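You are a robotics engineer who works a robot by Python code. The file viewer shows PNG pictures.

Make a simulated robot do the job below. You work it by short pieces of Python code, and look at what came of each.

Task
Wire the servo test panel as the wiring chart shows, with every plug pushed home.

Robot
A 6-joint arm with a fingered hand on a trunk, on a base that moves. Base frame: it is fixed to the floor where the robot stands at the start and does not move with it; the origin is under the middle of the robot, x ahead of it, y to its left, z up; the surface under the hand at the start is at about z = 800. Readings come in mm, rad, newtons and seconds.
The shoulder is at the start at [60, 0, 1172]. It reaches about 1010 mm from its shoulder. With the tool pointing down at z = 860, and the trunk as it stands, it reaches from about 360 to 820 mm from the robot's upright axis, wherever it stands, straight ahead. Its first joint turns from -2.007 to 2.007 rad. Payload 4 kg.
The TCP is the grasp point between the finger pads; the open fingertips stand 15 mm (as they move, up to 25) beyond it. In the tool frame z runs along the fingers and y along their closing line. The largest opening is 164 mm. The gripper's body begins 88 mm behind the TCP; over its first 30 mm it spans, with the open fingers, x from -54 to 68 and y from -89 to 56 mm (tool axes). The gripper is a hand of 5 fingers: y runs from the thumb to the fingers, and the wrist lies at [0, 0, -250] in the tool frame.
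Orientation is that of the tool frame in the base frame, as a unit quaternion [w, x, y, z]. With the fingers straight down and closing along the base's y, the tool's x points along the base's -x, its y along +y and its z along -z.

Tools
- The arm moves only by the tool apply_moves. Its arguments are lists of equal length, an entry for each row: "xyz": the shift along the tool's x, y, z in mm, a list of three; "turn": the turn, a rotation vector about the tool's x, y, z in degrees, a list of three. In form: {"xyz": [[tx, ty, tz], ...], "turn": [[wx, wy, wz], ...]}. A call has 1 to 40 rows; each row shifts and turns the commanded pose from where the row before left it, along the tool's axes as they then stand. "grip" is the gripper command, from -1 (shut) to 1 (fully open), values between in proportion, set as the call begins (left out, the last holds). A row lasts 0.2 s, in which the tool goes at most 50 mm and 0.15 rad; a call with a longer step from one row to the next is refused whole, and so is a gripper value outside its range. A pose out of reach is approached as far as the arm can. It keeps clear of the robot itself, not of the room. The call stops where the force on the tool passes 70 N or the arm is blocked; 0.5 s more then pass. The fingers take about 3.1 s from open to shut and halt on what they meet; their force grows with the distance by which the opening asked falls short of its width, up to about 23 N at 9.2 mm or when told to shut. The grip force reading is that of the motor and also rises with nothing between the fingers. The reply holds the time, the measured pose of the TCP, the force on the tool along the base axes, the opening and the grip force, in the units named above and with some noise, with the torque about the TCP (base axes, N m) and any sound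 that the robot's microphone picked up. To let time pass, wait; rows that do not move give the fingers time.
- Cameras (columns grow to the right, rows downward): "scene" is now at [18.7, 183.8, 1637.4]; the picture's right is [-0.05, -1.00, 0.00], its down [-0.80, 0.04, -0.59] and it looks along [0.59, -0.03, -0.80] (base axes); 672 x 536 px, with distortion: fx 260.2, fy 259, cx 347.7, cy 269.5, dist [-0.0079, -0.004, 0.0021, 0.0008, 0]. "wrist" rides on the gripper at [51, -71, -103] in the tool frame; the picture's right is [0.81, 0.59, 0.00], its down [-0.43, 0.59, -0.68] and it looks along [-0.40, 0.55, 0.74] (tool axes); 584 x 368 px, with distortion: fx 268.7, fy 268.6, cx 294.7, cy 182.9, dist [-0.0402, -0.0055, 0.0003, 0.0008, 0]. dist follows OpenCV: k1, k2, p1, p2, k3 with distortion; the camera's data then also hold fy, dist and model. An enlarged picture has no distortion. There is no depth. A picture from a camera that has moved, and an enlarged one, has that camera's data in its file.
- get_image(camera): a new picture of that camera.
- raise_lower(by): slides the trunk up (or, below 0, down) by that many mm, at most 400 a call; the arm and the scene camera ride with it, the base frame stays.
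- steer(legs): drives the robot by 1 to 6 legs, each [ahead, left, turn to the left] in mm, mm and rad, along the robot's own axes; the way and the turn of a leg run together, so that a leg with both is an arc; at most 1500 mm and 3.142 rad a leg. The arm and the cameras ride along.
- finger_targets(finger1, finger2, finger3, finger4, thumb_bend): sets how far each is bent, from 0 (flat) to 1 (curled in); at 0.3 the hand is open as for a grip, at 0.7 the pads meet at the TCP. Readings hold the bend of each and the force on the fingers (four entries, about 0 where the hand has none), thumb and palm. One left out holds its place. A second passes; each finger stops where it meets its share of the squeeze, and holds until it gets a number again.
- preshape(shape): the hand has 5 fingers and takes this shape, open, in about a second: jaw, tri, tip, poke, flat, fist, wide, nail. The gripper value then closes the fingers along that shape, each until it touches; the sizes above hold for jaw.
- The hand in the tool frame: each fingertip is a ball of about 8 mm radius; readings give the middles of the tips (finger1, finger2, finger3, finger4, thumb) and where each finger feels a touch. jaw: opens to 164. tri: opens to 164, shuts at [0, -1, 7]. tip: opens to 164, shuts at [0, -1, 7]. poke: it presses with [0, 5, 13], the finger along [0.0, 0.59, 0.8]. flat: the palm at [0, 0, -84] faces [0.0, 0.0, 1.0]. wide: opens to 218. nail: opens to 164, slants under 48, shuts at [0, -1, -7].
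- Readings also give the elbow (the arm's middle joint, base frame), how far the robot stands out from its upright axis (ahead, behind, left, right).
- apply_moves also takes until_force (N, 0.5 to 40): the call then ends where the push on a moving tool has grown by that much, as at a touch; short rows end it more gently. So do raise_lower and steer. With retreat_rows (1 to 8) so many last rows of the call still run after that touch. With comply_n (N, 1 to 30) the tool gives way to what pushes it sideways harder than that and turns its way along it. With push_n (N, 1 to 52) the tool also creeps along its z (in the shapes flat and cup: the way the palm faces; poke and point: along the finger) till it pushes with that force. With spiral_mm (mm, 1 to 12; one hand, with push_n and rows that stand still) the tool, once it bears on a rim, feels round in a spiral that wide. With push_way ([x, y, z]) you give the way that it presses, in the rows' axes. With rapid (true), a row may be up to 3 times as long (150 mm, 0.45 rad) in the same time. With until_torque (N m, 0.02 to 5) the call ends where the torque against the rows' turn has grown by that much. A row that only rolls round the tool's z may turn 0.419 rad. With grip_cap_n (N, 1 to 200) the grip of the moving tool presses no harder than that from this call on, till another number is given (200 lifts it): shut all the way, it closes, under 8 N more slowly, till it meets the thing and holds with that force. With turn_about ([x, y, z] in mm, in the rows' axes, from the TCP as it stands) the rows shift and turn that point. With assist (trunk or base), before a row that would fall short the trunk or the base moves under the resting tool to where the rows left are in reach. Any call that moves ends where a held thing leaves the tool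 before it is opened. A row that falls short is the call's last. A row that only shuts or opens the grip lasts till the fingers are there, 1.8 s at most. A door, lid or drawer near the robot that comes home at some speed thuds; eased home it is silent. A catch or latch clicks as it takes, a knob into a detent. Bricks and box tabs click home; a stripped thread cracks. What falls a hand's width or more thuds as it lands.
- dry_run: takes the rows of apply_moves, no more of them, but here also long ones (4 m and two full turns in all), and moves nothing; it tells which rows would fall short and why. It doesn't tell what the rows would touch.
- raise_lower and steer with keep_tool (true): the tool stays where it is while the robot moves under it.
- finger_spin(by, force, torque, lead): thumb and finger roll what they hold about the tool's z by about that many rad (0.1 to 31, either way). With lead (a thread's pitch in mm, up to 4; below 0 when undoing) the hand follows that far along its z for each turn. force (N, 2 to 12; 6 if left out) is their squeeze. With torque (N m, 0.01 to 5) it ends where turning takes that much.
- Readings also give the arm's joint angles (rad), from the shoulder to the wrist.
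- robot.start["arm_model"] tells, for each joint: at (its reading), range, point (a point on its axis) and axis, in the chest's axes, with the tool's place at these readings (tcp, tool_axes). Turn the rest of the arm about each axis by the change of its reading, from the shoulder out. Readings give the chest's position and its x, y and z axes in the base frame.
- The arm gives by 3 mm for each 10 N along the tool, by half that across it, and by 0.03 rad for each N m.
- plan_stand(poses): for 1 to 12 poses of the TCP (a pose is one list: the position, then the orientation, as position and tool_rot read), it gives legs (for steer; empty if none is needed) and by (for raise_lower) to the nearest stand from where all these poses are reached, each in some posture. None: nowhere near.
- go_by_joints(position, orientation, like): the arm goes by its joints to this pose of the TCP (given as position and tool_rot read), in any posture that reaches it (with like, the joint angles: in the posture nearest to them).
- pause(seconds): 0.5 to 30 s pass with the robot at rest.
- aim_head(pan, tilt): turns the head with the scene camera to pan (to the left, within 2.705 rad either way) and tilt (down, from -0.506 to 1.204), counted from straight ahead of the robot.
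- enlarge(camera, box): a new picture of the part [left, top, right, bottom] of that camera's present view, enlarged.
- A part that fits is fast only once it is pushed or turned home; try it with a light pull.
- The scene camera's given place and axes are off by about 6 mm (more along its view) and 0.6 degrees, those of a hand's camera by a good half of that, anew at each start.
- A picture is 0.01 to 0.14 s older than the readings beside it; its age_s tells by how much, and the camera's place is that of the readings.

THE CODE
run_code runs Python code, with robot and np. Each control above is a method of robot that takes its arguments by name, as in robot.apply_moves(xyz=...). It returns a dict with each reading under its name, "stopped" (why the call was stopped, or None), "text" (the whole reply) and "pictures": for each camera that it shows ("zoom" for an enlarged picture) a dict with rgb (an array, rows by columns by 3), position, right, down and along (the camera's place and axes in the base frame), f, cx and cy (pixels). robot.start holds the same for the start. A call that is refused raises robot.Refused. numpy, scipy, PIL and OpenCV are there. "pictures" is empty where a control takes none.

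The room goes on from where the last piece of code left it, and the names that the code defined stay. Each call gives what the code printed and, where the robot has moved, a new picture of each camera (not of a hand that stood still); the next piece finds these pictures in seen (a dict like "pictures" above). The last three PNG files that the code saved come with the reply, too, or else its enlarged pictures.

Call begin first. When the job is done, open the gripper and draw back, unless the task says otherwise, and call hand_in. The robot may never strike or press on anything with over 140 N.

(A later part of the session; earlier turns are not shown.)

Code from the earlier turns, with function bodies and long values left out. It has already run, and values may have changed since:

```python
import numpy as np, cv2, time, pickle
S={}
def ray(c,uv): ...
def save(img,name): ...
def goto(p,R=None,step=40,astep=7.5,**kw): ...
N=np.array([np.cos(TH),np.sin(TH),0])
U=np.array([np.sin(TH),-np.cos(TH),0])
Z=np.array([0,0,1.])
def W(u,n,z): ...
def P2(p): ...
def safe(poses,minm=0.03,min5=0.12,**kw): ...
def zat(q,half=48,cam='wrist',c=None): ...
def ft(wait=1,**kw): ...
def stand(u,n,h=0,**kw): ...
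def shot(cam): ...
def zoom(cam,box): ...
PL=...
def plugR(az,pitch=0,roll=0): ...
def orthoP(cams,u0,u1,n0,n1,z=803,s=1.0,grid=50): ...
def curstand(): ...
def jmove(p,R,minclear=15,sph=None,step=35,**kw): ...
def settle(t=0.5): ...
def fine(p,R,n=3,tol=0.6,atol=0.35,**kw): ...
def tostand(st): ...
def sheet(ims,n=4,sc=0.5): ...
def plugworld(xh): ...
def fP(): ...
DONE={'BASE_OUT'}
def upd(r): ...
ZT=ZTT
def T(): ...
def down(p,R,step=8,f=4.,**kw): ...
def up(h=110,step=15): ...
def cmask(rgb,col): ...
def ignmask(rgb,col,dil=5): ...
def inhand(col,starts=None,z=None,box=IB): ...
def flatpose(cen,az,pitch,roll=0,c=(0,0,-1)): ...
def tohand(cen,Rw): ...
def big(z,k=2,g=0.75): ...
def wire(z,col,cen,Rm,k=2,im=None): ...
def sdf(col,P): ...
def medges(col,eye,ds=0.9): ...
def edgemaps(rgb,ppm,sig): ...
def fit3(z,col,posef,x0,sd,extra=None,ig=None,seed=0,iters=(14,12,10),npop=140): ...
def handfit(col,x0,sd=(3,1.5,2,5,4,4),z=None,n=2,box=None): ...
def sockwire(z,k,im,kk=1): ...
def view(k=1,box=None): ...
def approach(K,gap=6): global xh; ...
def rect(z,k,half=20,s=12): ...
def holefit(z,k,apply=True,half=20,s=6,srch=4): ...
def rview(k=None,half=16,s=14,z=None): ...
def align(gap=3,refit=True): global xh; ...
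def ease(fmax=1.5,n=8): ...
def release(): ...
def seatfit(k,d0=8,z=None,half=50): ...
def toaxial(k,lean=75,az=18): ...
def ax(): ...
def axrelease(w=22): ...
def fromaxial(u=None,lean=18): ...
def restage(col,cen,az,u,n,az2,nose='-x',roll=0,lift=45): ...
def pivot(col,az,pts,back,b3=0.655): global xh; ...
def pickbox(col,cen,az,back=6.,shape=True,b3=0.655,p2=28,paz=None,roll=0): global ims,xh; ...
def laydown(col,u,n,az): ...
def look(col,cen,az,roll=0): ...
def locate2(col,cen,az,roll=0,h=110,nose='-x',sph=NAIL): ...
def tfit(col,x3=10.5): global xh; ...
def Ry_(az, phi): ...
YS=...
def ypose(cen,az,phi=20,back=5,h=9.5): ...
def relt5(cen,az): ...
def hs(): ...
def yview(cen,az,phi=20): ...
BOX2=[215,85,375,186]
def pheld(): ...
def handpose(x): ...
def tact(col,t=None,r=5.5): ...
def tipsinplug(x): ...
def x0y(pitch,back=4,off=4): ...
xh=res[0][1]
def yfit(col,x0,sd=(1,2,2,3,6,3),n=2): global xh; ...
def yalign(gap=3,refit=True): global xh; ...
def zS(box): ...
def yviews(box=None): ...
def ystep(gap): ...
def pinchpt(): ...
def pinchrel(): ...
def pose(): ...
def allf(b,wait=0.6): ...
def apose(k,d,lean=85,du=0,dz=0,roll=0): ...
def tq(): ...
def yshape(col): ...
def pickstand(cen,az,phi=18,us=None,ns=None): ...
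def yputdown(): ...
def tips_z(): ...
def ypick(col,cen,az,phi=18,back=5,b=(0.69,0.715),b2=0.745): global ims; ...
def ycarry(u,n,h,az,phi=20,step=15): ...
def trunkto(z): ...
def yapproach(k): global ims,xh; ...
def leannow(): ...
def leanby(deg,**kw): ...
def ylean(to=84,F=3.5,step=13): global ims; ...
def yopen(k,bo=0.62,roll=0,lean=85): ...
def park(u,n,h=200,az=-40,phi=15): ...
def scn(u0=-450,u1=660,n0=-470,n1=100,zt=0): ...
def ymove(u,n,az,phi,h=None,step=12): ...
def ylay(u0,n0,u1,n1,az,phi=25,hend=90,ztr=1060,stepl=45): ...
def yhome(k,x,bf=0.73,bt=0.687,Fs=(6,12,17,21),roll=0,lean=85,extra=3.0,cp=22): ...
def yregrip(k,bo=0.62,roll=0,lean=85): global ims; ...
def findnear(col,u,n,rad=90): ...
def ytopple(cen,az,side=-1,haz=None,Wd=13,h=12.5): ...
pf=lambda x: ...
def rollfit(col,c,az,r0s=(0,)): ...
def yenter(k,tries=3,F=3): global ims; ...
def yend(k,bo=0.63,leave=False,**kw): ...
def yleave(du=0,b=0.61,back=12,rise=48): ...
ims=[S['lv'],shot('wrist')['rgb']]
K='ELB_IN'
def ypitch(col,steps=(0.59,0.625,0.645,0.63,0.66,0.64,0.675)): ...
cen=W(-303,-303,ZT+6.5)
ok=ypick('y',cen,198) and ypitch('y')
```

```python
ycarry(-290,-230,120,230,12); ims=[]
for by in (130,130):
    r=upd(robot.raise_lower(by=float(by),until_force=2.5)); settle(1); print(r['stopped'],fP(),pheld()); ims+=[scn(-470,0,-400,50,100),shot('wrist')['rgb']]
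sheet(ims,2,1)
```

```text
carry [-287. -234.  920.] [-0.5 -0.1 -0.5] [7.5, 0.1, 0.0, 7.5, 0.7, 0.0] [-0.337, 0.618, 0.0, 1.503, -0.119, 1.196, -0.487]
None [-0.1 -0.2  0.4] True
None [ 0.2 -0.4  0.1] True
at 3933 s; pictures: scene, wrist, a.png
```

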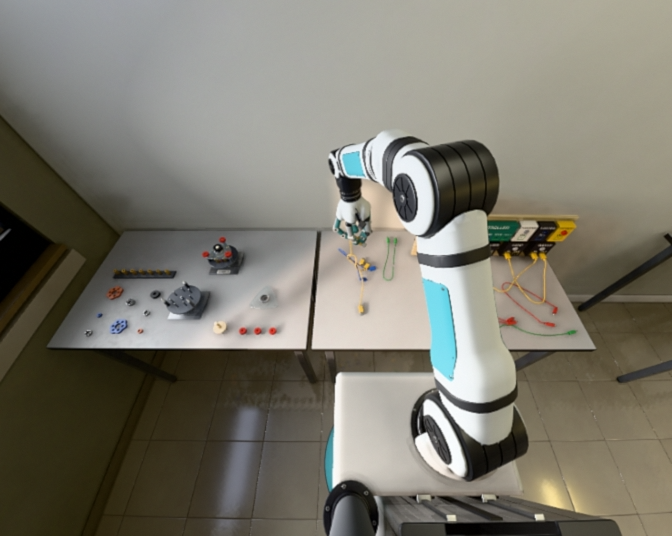

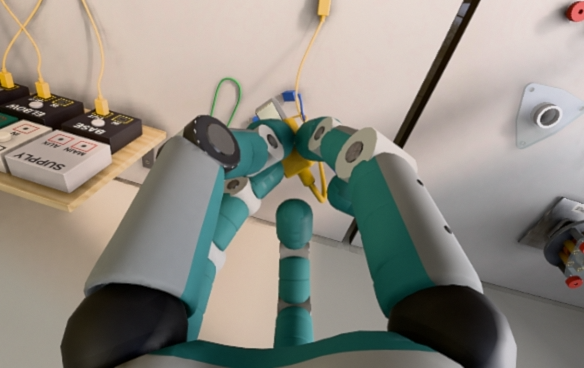

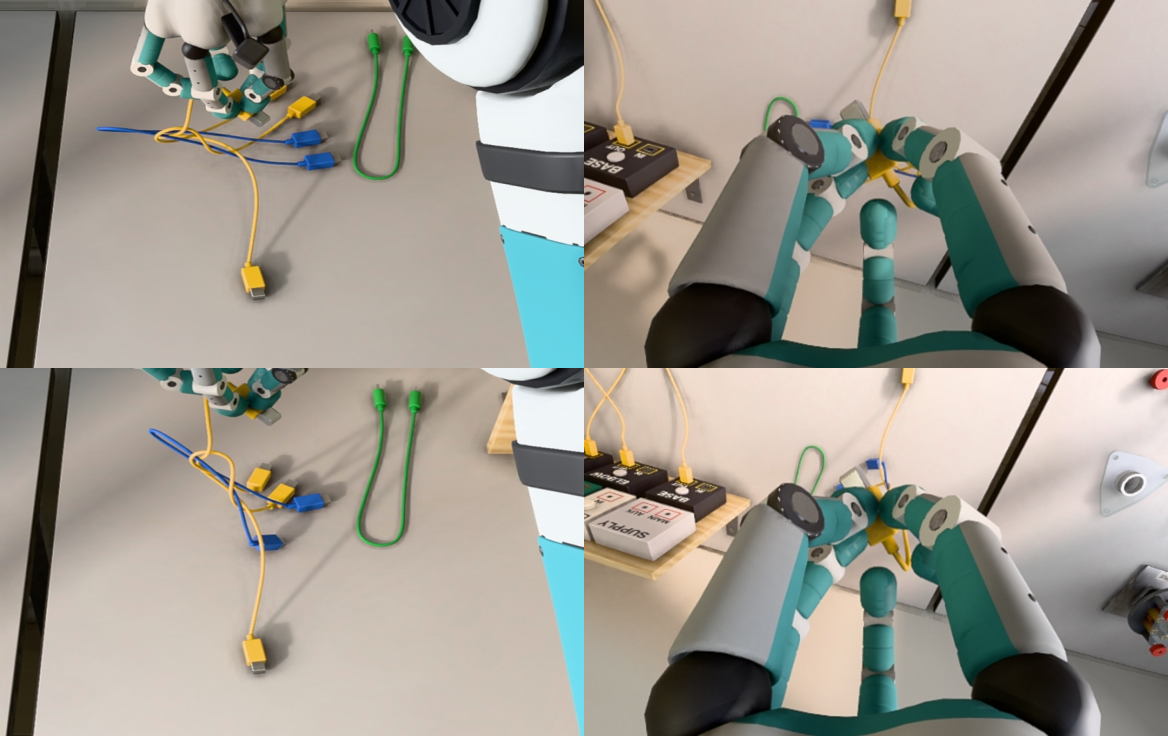

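```python
z=zoom('scene',[325,232,395,288]); save(big(z,2),'a.png'); print(hs(),fP())
```

```text
b[0.66, 0.67, 0.67, 0.66, 0.67] f[7.8, 0.0, 0.1, 7.7, 0.7] tips[[12.8, -2.5, 9.1], [15.3, 21.1, -8.3], [-15.5, 21.2, -7.7], [-14.3, -2.3, 9.6], [0.2, -13.7, 6.5]] touch[[-4.3, 0.2, -0.1], None, None, [5.6, 0.4, -0.6], [-2.2, 2.2, 7.1]] [ 0.2 -0.4  0.1]
at 3933 s; pictures: a.png
```

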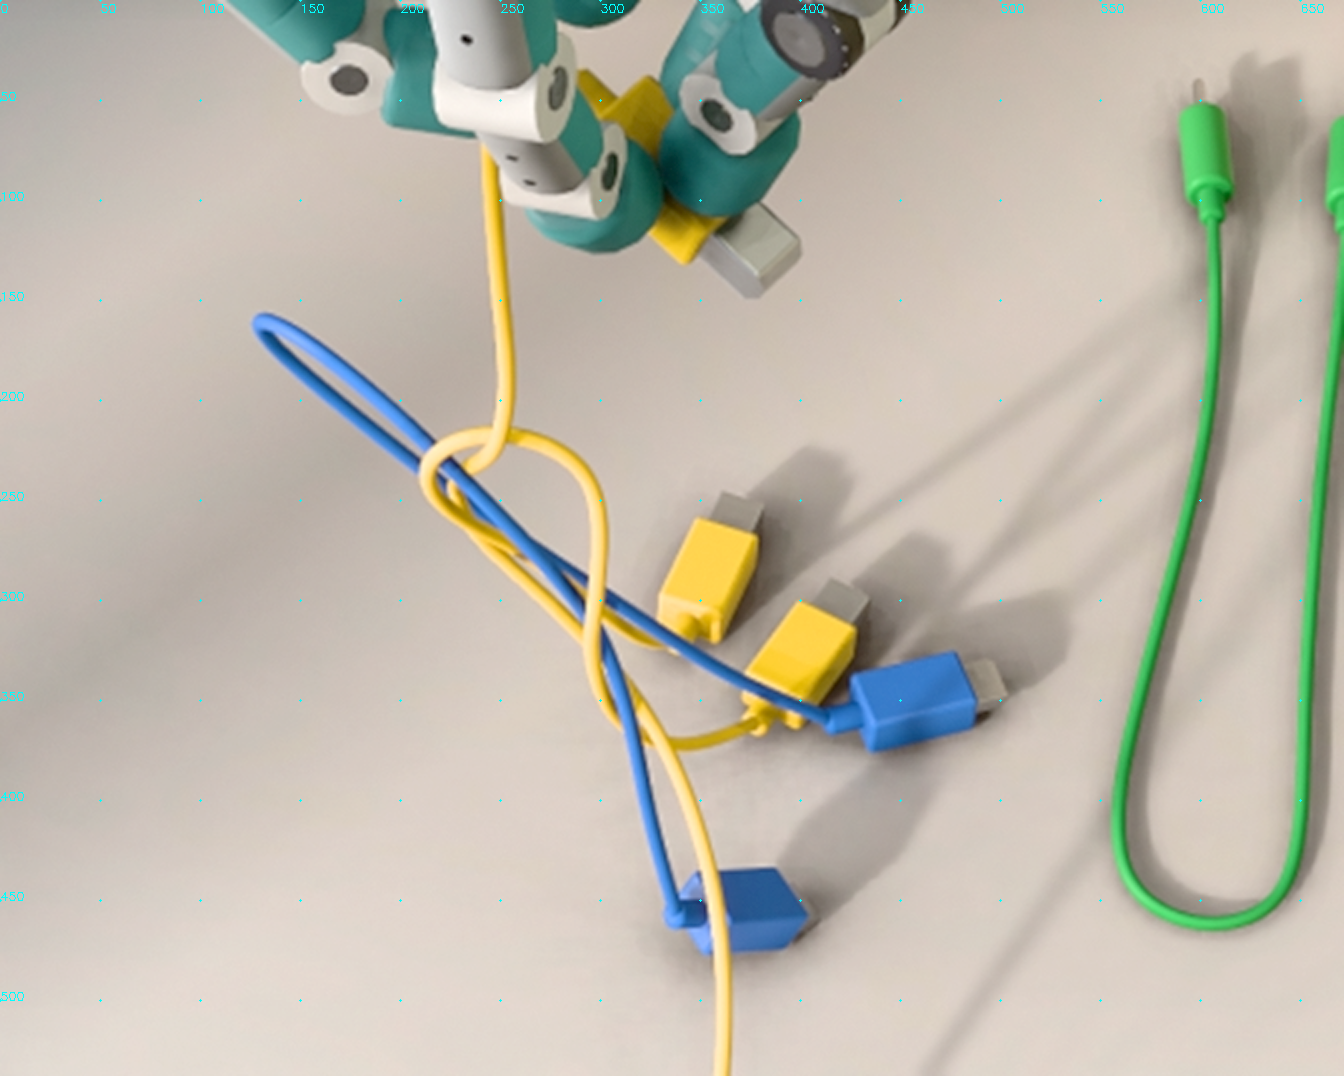

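```python
def tz(h=150,half=38):
    c=shot('scene'); q=P2(S['p']); return zat(W(q[0],q[1]+30,ZT+h),half,'scene',c)['rgb']
ims=[]
for by in (55,55):
    r=upd(robot.raise_lower(by=float(by),until_force=2.5)); settle(2); print(r['stopped'],fP(),pheld(),P2(S['p'])); ims+=[tz(180,50)]
save(np.hstack(ims),'a.png')
```

```text
None [ 0.2 -0.4 -0. ] True [-290.546 -231.255 1236.1  ]
None [-0.1 -0.2  0. ] True [-288.566 -231.536 1290.5  ]
at 3945 s; pictures: scene, wrist, a.png
```

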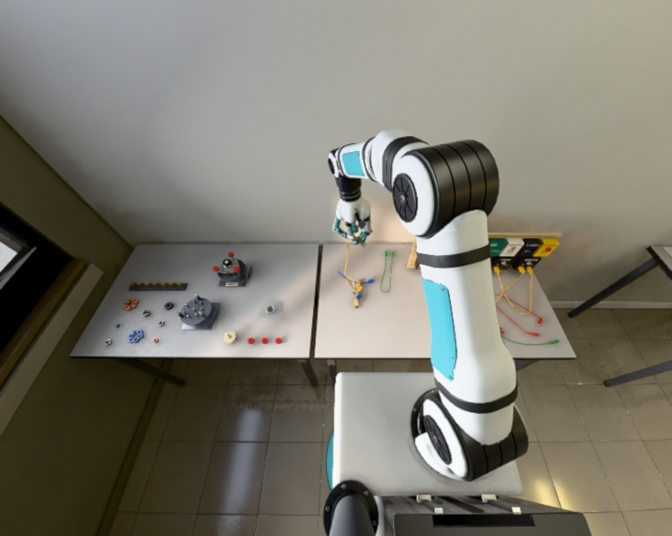

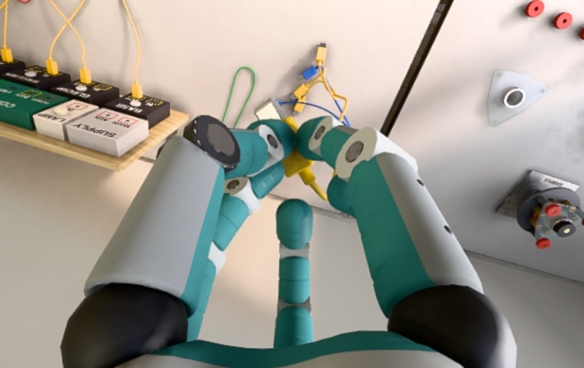

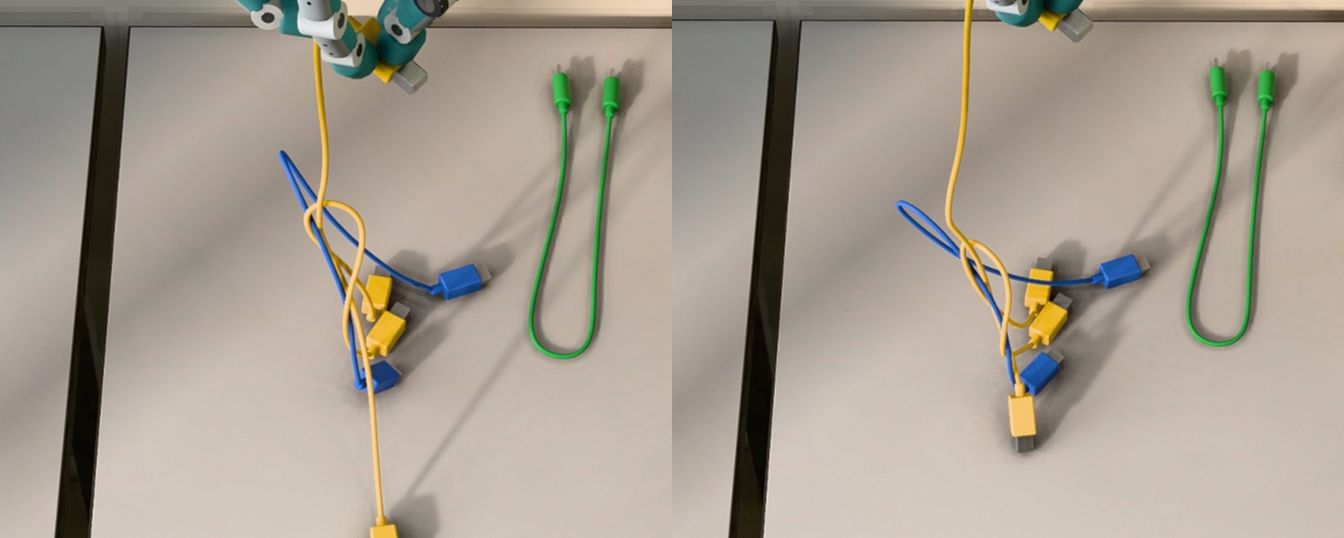

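```python
ims=[]
ymove(-290,-230,290,25,490); ymove(-290,-230,325,45,495); settle(1); print(S['r']['joint angles'],pheld())
for h in (550,610):
    r=safe([(W(-290,-230,ZT+h),S['R'])],step=5,until_force=2.5); settle(1.5); print(fP(),pheld(),S['r']['joint angles']); ims+=[tz(180,50)]
save(np.hstack(ims),'a.png')
```

```text
[-0.59, 0.421, 0.0, 2.016, -1.203, 0.787, -1.009] True
[-0.  -0.2 -0.2] True [-0.586, 0.314, 0.0, 1.998, -1.096, 0.836, -1.168]
[-0.1 -0.6 -0.1] True [-0.588, 0.223, 0.0, 1.951, -0.995, 0.908, -1.323]
at 3959 s; pictures: scene, wrist, a.png
```

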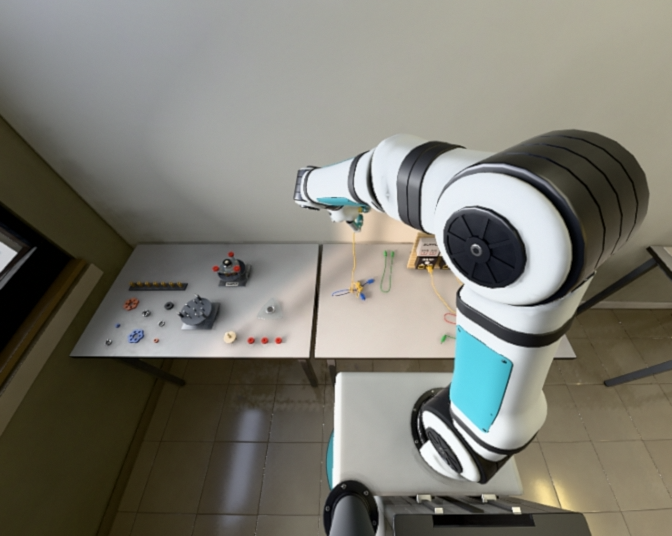

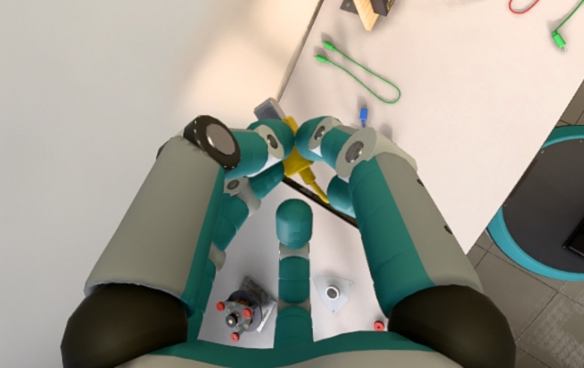

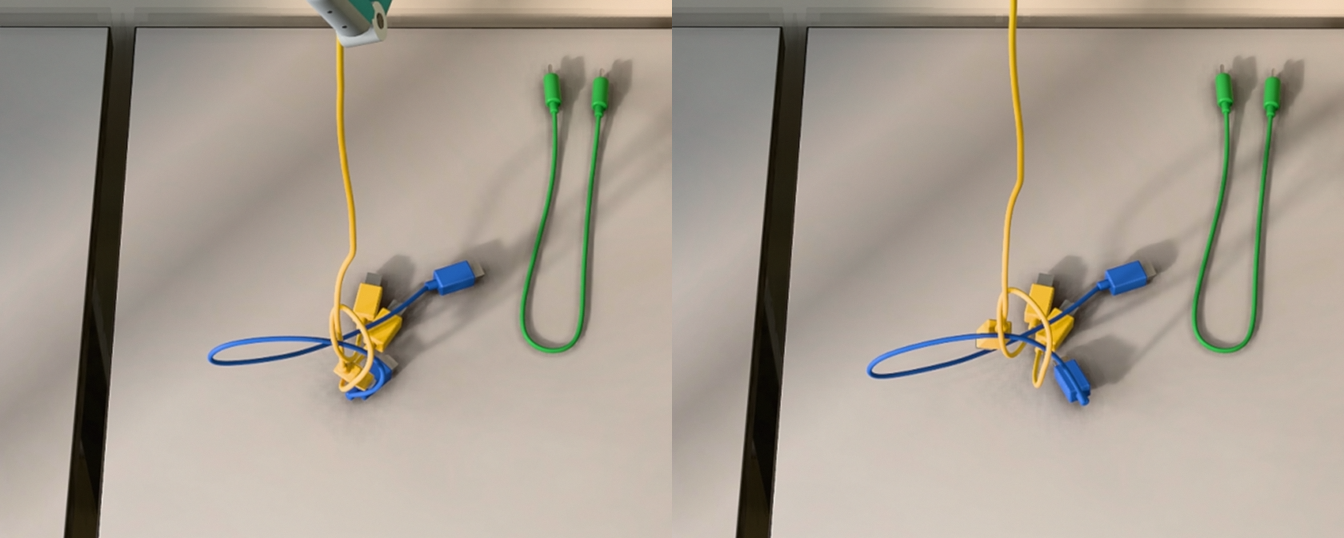

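```python
ims=[]
for h in (655,700):
    r=safe([(W(-290,-230,ZT+h),S['R'])],step=4,until_force=2.5); settle(1.5); print(fP(),pheld(),S['r']['joint angles']); ims+=[tz(130,40)]
save(np.hstack(ims),'a.png')
```

```text
[ 0.1 -0.4  0. ] True [-0.585, 0.166, 0.0, 1.901, -0.93, 0.967, -1.435]
[ 0.  -0.1 -0.1] True [-0.588, 0.126, 0.0, 1.829, -0.873, 1.038, -1.536]
at 3968 s; pictures: scene, wrist, a.png
```

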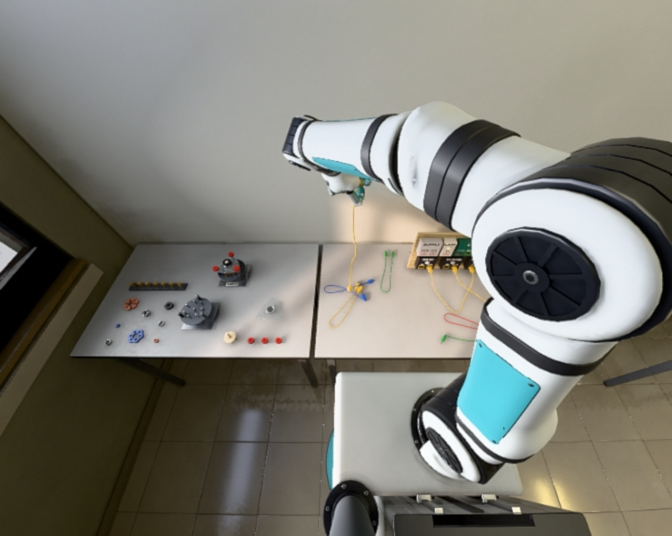

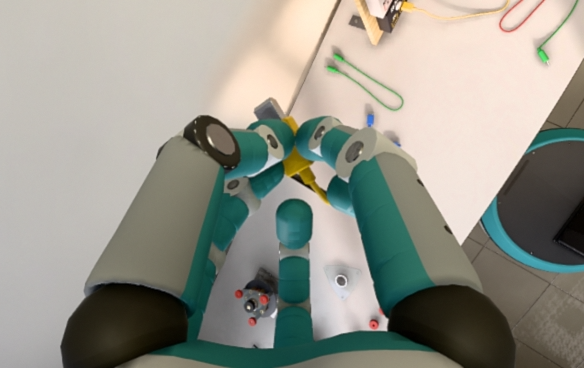

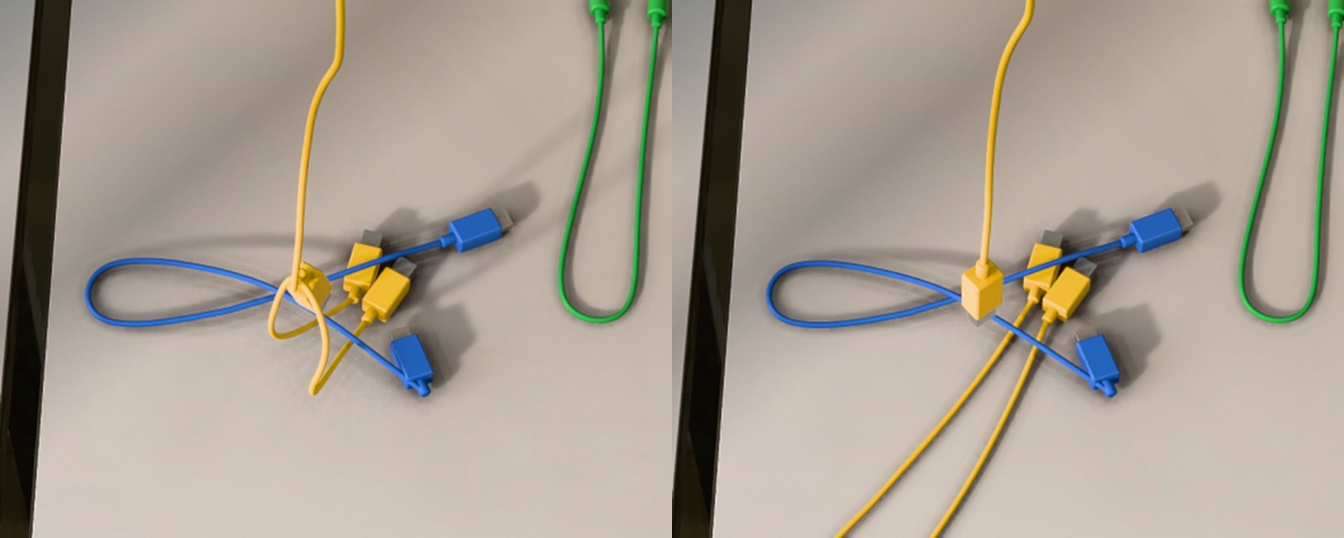

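```python
ymove(-150,-340,300,35,600,step=8); settle(4); print(S['r']['joint angles'],pheld())
c=shot('scene'); z=zat(W(-165,-350,ZT+50),40,'scene',c); M=cmask(z['rgb'],'y'); op=cv2.morphologyEx((M>.5).astype(np.uint8),cv2.MORPH_OPEN,np.ones((17,17),np.uint8)); ys,xs=np.nonzero(op); print(xs.mean(),ys.mean())
d=ray(z,np.array([[xs.mean(),ys.mean()]])).ravel(); q=z['position']+d*(( W(-165,-352,0)-z['position'])@N)/(d@N); print(P2(q))
z2=zat(q,14,'scene',c); save(np.hstack([z['rgb'],cv2.resize(z2['rgb'],z['rgb'].shape[1::-1])]),'a.png'); print(P2(c['position']))
```

```text
[-0.384, -0.03, 0.0, 2.199, -0.726, 1.014, -1.306] True
322.0409437890354 231.33310201249134
[-177.784 -352.     902.626]
[-317.237 -811.869 1912.1  ]
at 3978 s; pictures: scene, wrist, a.png
```

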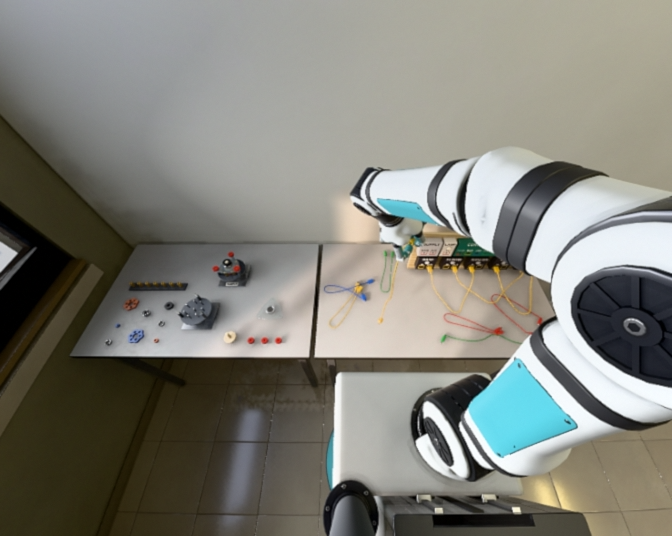

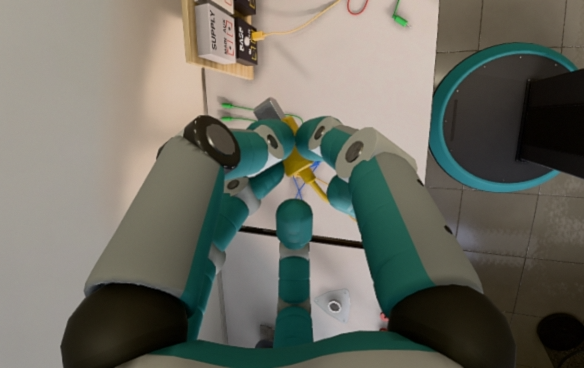

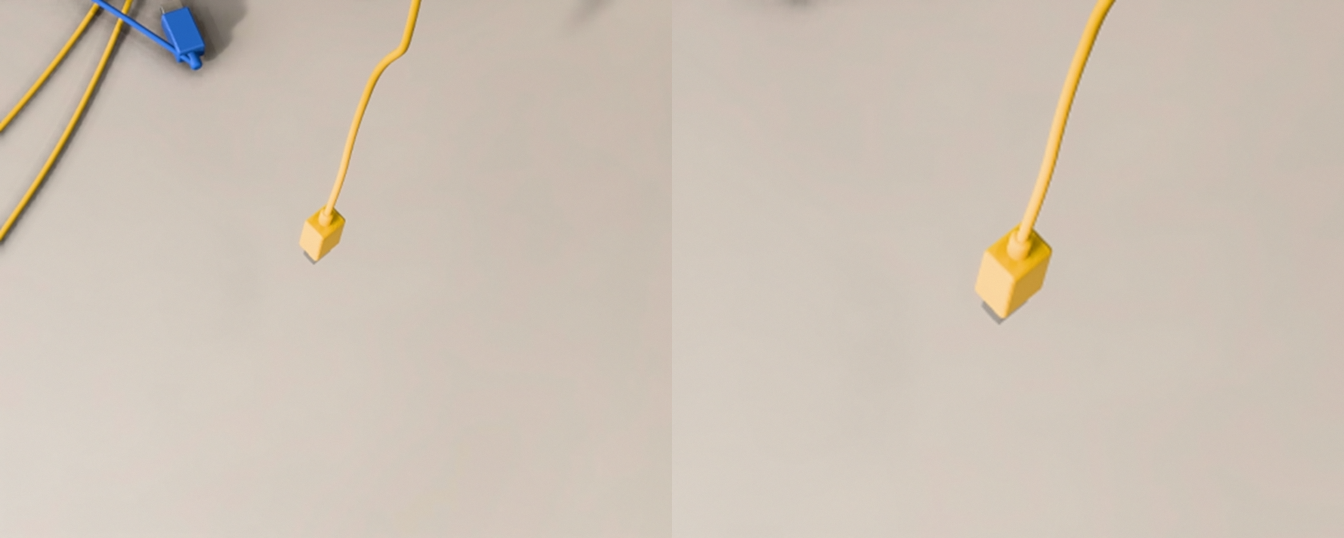

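```python
def hanglook(h=95,col='y'):
    c=shot('scene'); q0=P2(S['p']-plugworld(xh)[1][:,0]*25); z=zat(W(q0[0],q0[1],ZT+h),36,'scene',c); M=cmask(z['rgb'],col); op=cv2.morphologyEx((M>.5).astype(np.uint8),cv2.MORPH_OPEN,np.ones((17,17),np.uint8))
    n,lab,st_,ce=cv2.connectedComponentsWithStats(op); i=1+np.argmin(np.hypot(ce[1:,0]-336,ce[1:,1]-268)); d=ray(z,ce[i:i+1]).ravel(); q=z['position']+d*((W(0,q0[1],0)-z['position'])@N)/(d@N); print('hanging at',P2(q).round(0))
    u,n_,zz=P2(q); z2=zat(q,14,'scene',c); return orthoP([z2],u-30,u+30,n_-30,n_+30,zz+12,8,grid=1000)
ymove(-150,-340,205,0,590,step=8); settle(4); print(S['r']['joint angles'],pheld())
save(hanglook(),'a.png')
```

```text
[-0.044, 0.047, 0.0, 2.021, 0.009, 1.072, -0.405] True
hanging at [-171. -321.  959.]
at 3986 s; pictures: scene, wrist, a.png
```

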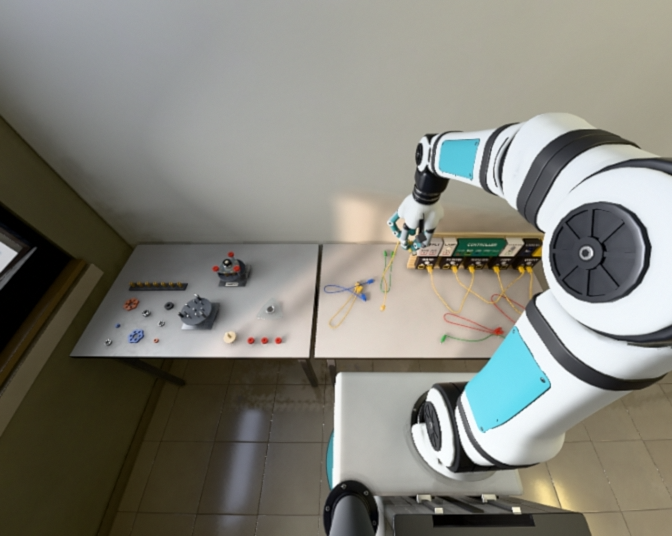

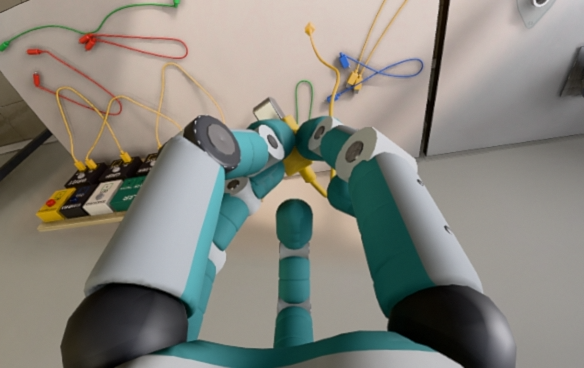

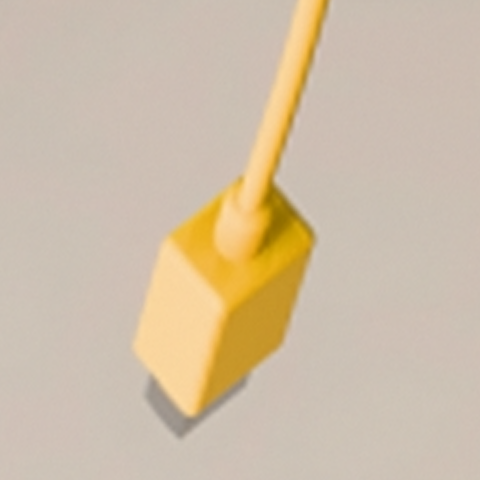

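```python
def ypath(pts,ztr=1060):
    # pts: (u,n,h,az,phi); the trunk takes the descent while it is high
    for u,n,h,az,phi in pts:
        dz=ZT+h-S['p'][2]; z0=curstand()[3]; by=max(dz,ztr-z0) if dz<0 else 0
        by=min(by,0)
        ymove(u,n,az,phi,h-by,step=12)
        if by<-5: upd(robot.raise_lower(by=float(by)))
        if not pheld(): raise Exception('lost')
    settle(); print('path',P2(S['p']).round(0),S['r']['joint angles'])
def lerp(a,b,k): return [tuple(np.array(a,float)+(np.array(b,float)-a)*(i+1)/k) for i in range(k)]
ymove(-115,-270,215,5,575,step=8); settle(3)
A=(-115,-270,575,215,5); B=(-100,-290,520,215,5); C=(-20,-400,380,225,10)
ypath(lerp(A,B,2)+lerp(B,C,5)); ims=[scn(-470,200,-470,0,50)]
D=(170,-300,200,270,20); E=(160,-190,95,295,25)
ypath(lerp(C,D,5)+lerp(D,E,3)); ims.append(scn(-470,200,-470,0,50)); sheet(ims,2,1)
```

```text
HEARD 3991.3 thud
Traceback (most recent call last):
  File "code290", line 14, in <module>
    ypath(lerp(A,B,2)+lerp(B,C,5)); ims=[scn(-470,200,-470,0,50)]
    ~~~~~^^^^^^^^^^^^^^^^^^^^^^^^^
  File "code290", line 9, in ypath
    if not pheld(): raise Exception('lost')
                    ^^^^^^^^^^^^^^^^^^^^^^^
Exception: lost
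at 3993 s; pictures: scene, wrist
```

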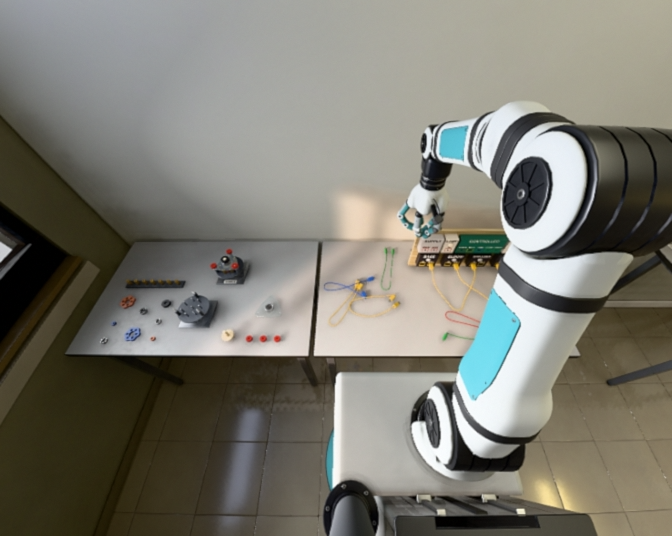

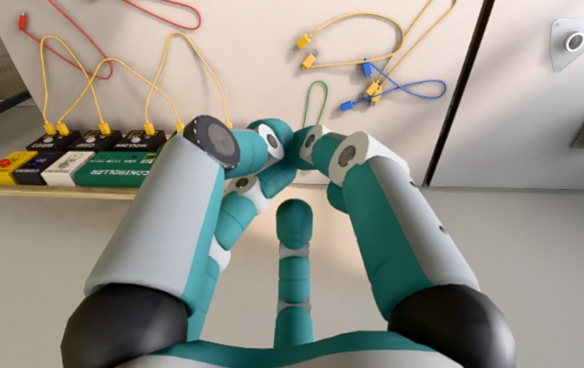

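```python
upd(robot.raise_lower(by=-330.)); print(P2(S['p']))
yshape('y'); park(60,-280,200,230,10)
c=shot('scene'); z=zat(W(-250,-270,ZT),68,'scene',c); save(orthoP([c,z],-470,0,-470,-60,ZT+5,2.4),'a.png')
```

```text
[-108.99  -280.669 1016.8  ]
b[0.63, 0.66, 0.66, 0.63, 0.53] f[0.0, 0.1, 0.0, 0.0, 0.1] tips[[21.4, -7.1, 5.9], [13.8, 21.0, -6.5], [-15.1, 20.3, -6.9], [-21.4, -6.6, 7.2], [0.3, -26.0, -7.0]] touch[None, None, None, None, None]
at 4014 s; pictures: scene, wrist, a.png
```

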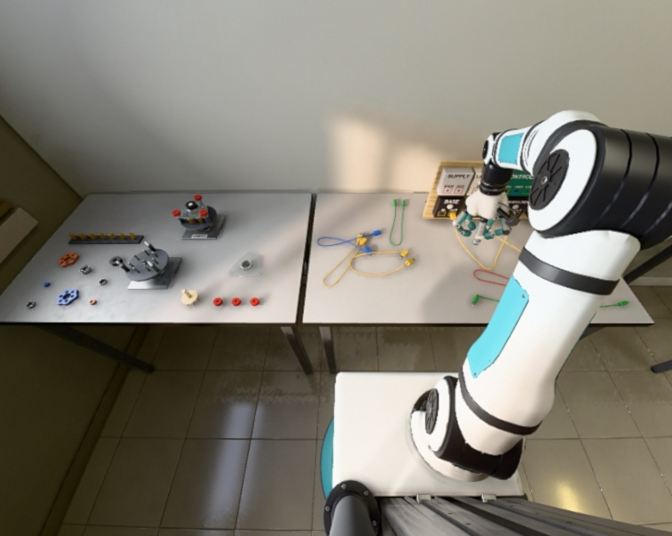

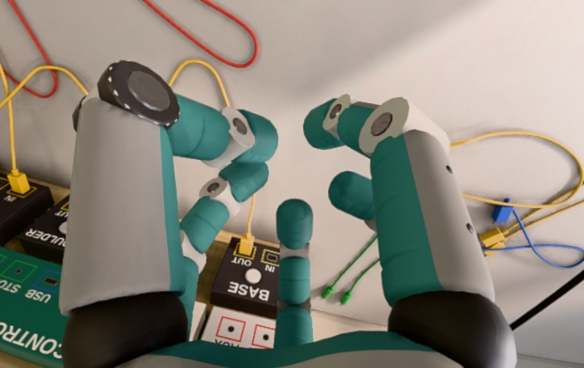

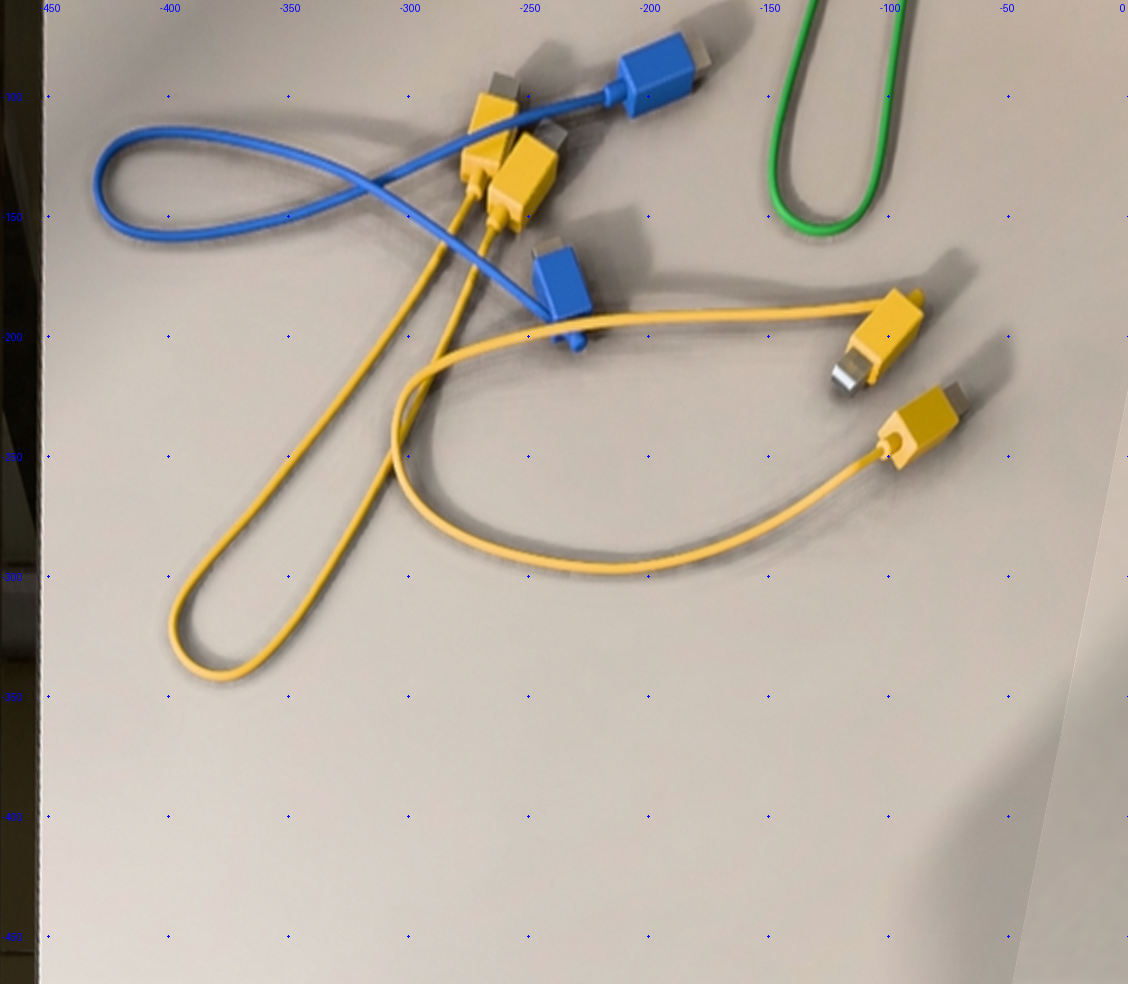

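```python
def boxh(col,ro): return PL[col]['W']/2*abs(np.sin(np.radians(ro)))+PL[col]['H']/2*abs(np.cos(np.radians(ro)))
def rollfit(col,c,az,r0s=(0,45,90,-45),sd=(4,4,8,15)):
    z=zat(c,70); pf=lambda x:(W(x[0],x[1],ZT+boxh(col,x[3])),plugR(x[2],0,x[3])); ig=ignmask(z['rgb'],col,7)
    res=sorted([fit3(z,col,pf,np.r_[P2(c)[:2],az,r0],sd,None,ig,iters=(10,8,6),npop=80) for r0 in r0s],key=lambda r:r[1]); print([(a.round(1).tolist(),round(float(b),1)) for a,b in res])
    x=res[0][0]; S['ov']=wire(z,col,*pf(x),k=1); return pf(x)[0],x[2],(x[3]+90)%180-90
def yflat(col,cen,az,ro,side=None,haz=None):
    side=(1 if ro>0 else -1) if side is None else side; r=abs(ro) if ro*side>0 else 180-abs(ro)
    haz=az if haz is None else haz; R=Ry_(haz,5); l=plugR(az)[:,1]*side; t=np.array(S['r']['fingertips']); i=3 if (R@t[0]-R@t[3])@l>0 else 0
    rr=np.radians(r); piv=np.r_[cen[:2],ZT]+l*(6.5*np.sin(rr)-8.4*np.cos(rr)); at=lambda a,h:piv+l*a+Z*h-R@t[i]
    path=[(-21.5,12.5),(-18,12.5),(-10.3,19.5),(-3,22.5),(8,21.5)] if r>65 else [(-17,22),(-2,22),(9,21)]
    jmove(at(*path[0])+Z*50,R,sph=YS); down(at(*path[0])+Z*3,R); fine(at(*path[0]),R,n=2)
    for a in path[1:-1]: goto(at(*a),step=1.5)
    ims.append(zoom('wrist',[200,85,360,186])['rgb']); goto(at(*path[-1]),step=1.5,until_force=2); settle(); print(fP()); ims.append(zoom('wrist',[200,85,360,186])['rgb'])
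    up(70,8); c2=piv+l*8.4+Z*6.5; p,R=yview(c2,haz); jmove(p,R,sph=YS); settle(); return c2
cen=W(-86,-238,ZT+10); az=-50; tostand(pickstand(cen,az,us=[100])); p,R=yview(cen,az); jmove(p,R,sph=YS); settle(0.8)
cen,az,ro=rollfit('y',cen,az); ims=[S['ov'],shot('wrist')['rgb']]; print(ro); sheet(ims,2,1)
```

```text
(np.float64(0.38), (100, np.float64(-832.1729261736402), 0, 1094.3), array([-0.49,  0.69,  0.  ,  1.77, -0.51,  0.68, -1.38]))
[([-96.6, -237.1, -54.4, 18.8], -38.4), ([-96.6, -237.2, -54.4, 17.0], -29.0), ([-95.2, -238.9, -55.3, 108.1], -21.3), ([-96.1, -237.8, -53.9, -47.2], -18.9)]
18.793581960072117
at 4020 s; pictures: scene, wrist, a.png
```

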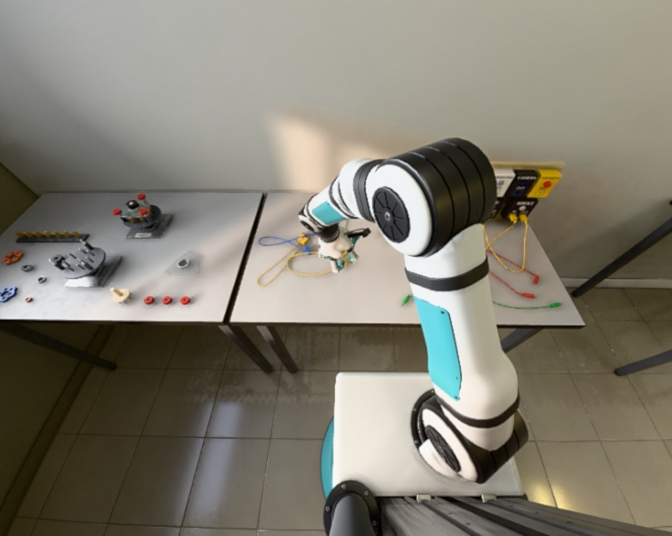

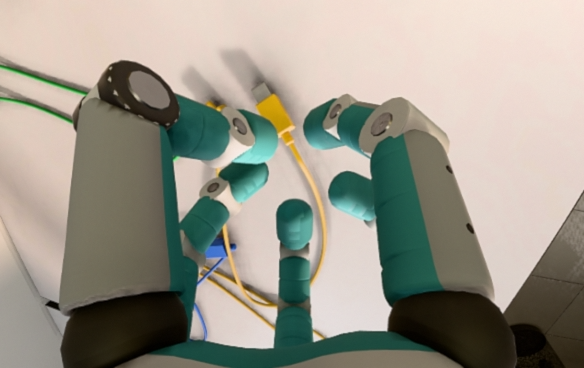

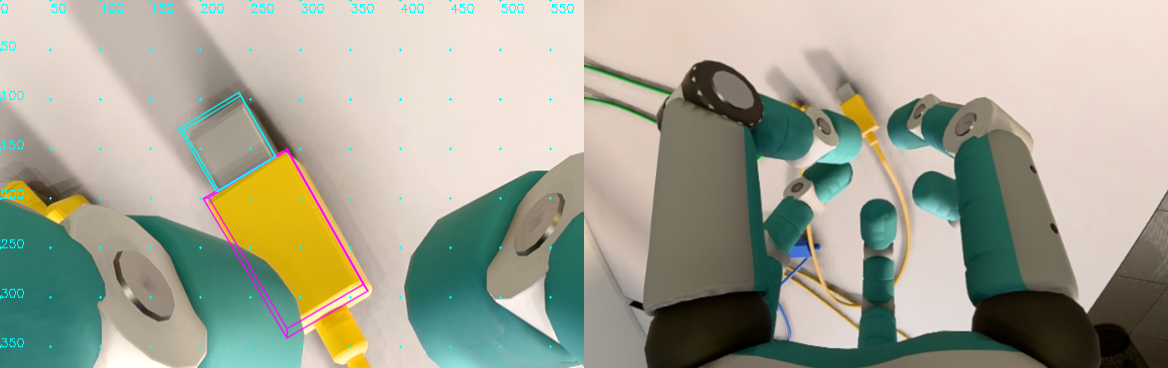

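```python
def ypress(cen,az,off,i,haz=None):
    R=Ry_(az if haz is None else haz,5); t=np.array(S['r']['fingertips']); p=np.r_[cen[:2],ZT+22]+plugR(az)[:,1]*off-R@t[i]
    jmove(p+Z*40,R,sph=YS); safe([(p+Z*12,R)]); r=goto(p-Z*4,R,step=1.5,until_force=2.0); settle(); print('press',r['stopped'] is not None,tips_z().round(1),fP()); up(60,8)
ypress(cen,az,1,3)
p,R=yview(cen,az); safe([(p,R)]); settle(); cen,az,ro=rollfit('y',cen,az,(0,20)); im0=S['ov']; ims=[]
K='ELB_IN'; S['holding']=True; ok=False
if abs(ro)<10:
    ok=ypick('y',cen,az) and ypitch('y')
    if ok: print(hs()); ims.append(yfit('y',x0y(38,5,4)))
sheet([im0]+ims,3,0.75)
```

```text
press True [23.2 33.1 33.4 21.4 37.7] [-0.3  2.  -0.4]
[([-98.3, -236.7, -56.3, 3.0], -46.9), ([-98.3, -236.7, -56.3, 2.9], -46.4)]
table pose [ -98.8 -237.   -56.5] 15.4 [ -98.6 -237.   -56.3   -0.1] -41.2
pre [[-4.8, -17.0, 14.5], [-4.9, 19.7, 14.7]] [0.0, 0.0, 0.1, 0.1, 0.0, 0.0]
down [[-4.1, -15.8, 11.7], [-33.6, -15.1, 15.3], [-33.1, 15.6, 15.6], [-4.9, 18.1, 11.2], [10.8, 0.4, 30.3]] [-0.1  2.2  0.3] [0.6, 0.0, 0.0, 1.0, 0.0, 0.0]
hover [10.7 15.6 16.  11.8 30.7] [-0.3  0.  -0. ]
shut [[-5.1, -13.4, 9.6], [-5.9, 14.4, 10.6]] [ 0.1  4.1 -0.9] [10.7, 0.0, 0.1, 7.0, 0.0, 0.0]
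shut [[-5.1, -14.6, 9.8], [-5.5, 13.0, 10.7]] [0.8 3.7 0.1] [10.0, 0.1, 0.0, 7.9, 0.0, 0.0]
up [-0.1  0.2  0.3] b[0.65, 0.66, 0.66, 0.66, 0.53] f[6.6, 0.0, 0.0, 6.6, 0.0] tips[[14.4, -3.0, 8.7], [15.6, 21.0, -6.6], [-15.1, 20.3, -6.9], [-13.5, -2.3, 9.2], [0.3, -26.0, -7.0]] touch[[-4.1, -0.1, 0.2], None, None, [5.8, 0.3, -0.3], None]
b[0.65, 0.66, 0.66, 0.67, 0.53] f[7.7, 0.0, 0.0, 7.6, 0.0] tips[[14.4, -3.0, 8.7], [15.6, 21.0, -6.6], [-15.1, 20.3, -6.9], [-12.9, -0.8, 8.3], [0.3, -26.0, -7.0]] touch[[-3.8, 0.2, -0.1], None, None, [6.0, -1.1, -1.4], None]
0.59 0.1 [-0.5, -30.3, 5.7]; 0.625 0.4 [0.3, -23.9, 5.5]; 0.645 2.1 [-0.2, -15.9, 5.7]; 0.63 0.4 [0.4, -20.9, 6.0]; 0.66 2.6 [-0.6, -11.6, 5.0]; 0.64 0.1 [0.2, -18.5, 5.6]; 0.675 2.9 [-0.7, -13.2, 7.1]; 
b[0.65, 0.66, 0.66, 0.67, 0.68] f[7.1, 0.1, 0.1, 7.2, 2.9] tips[[15.3, -0.5, 9.0], [15.6, 21.0, -6.6], [-15.1, 20.3, -6.9], [-12.9, -1.0, 7.7], [-0.7, -13.2, 7.1]] touch[[-5.1, -0.6, 0.2], None, None, [5.9, 0.3, 0.2], [0.8, 3.5, 3.6]]
xh [ 1.  -4.1 16.6  1.5 52.4  1.5] -26.4 [[1.0, -4.1, 16.6, 1.5, 52.4, 1.7]] [[-8.6, -14.0, 2.2], [-34.0, -13.9, -5.3], [-33.1, 16.8, -5.4], [-8.6, 14.2, 2.6], [-1.9, 2.1, 13.0]]
at 4066 s; pictures: scene, wrist, a.png
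```

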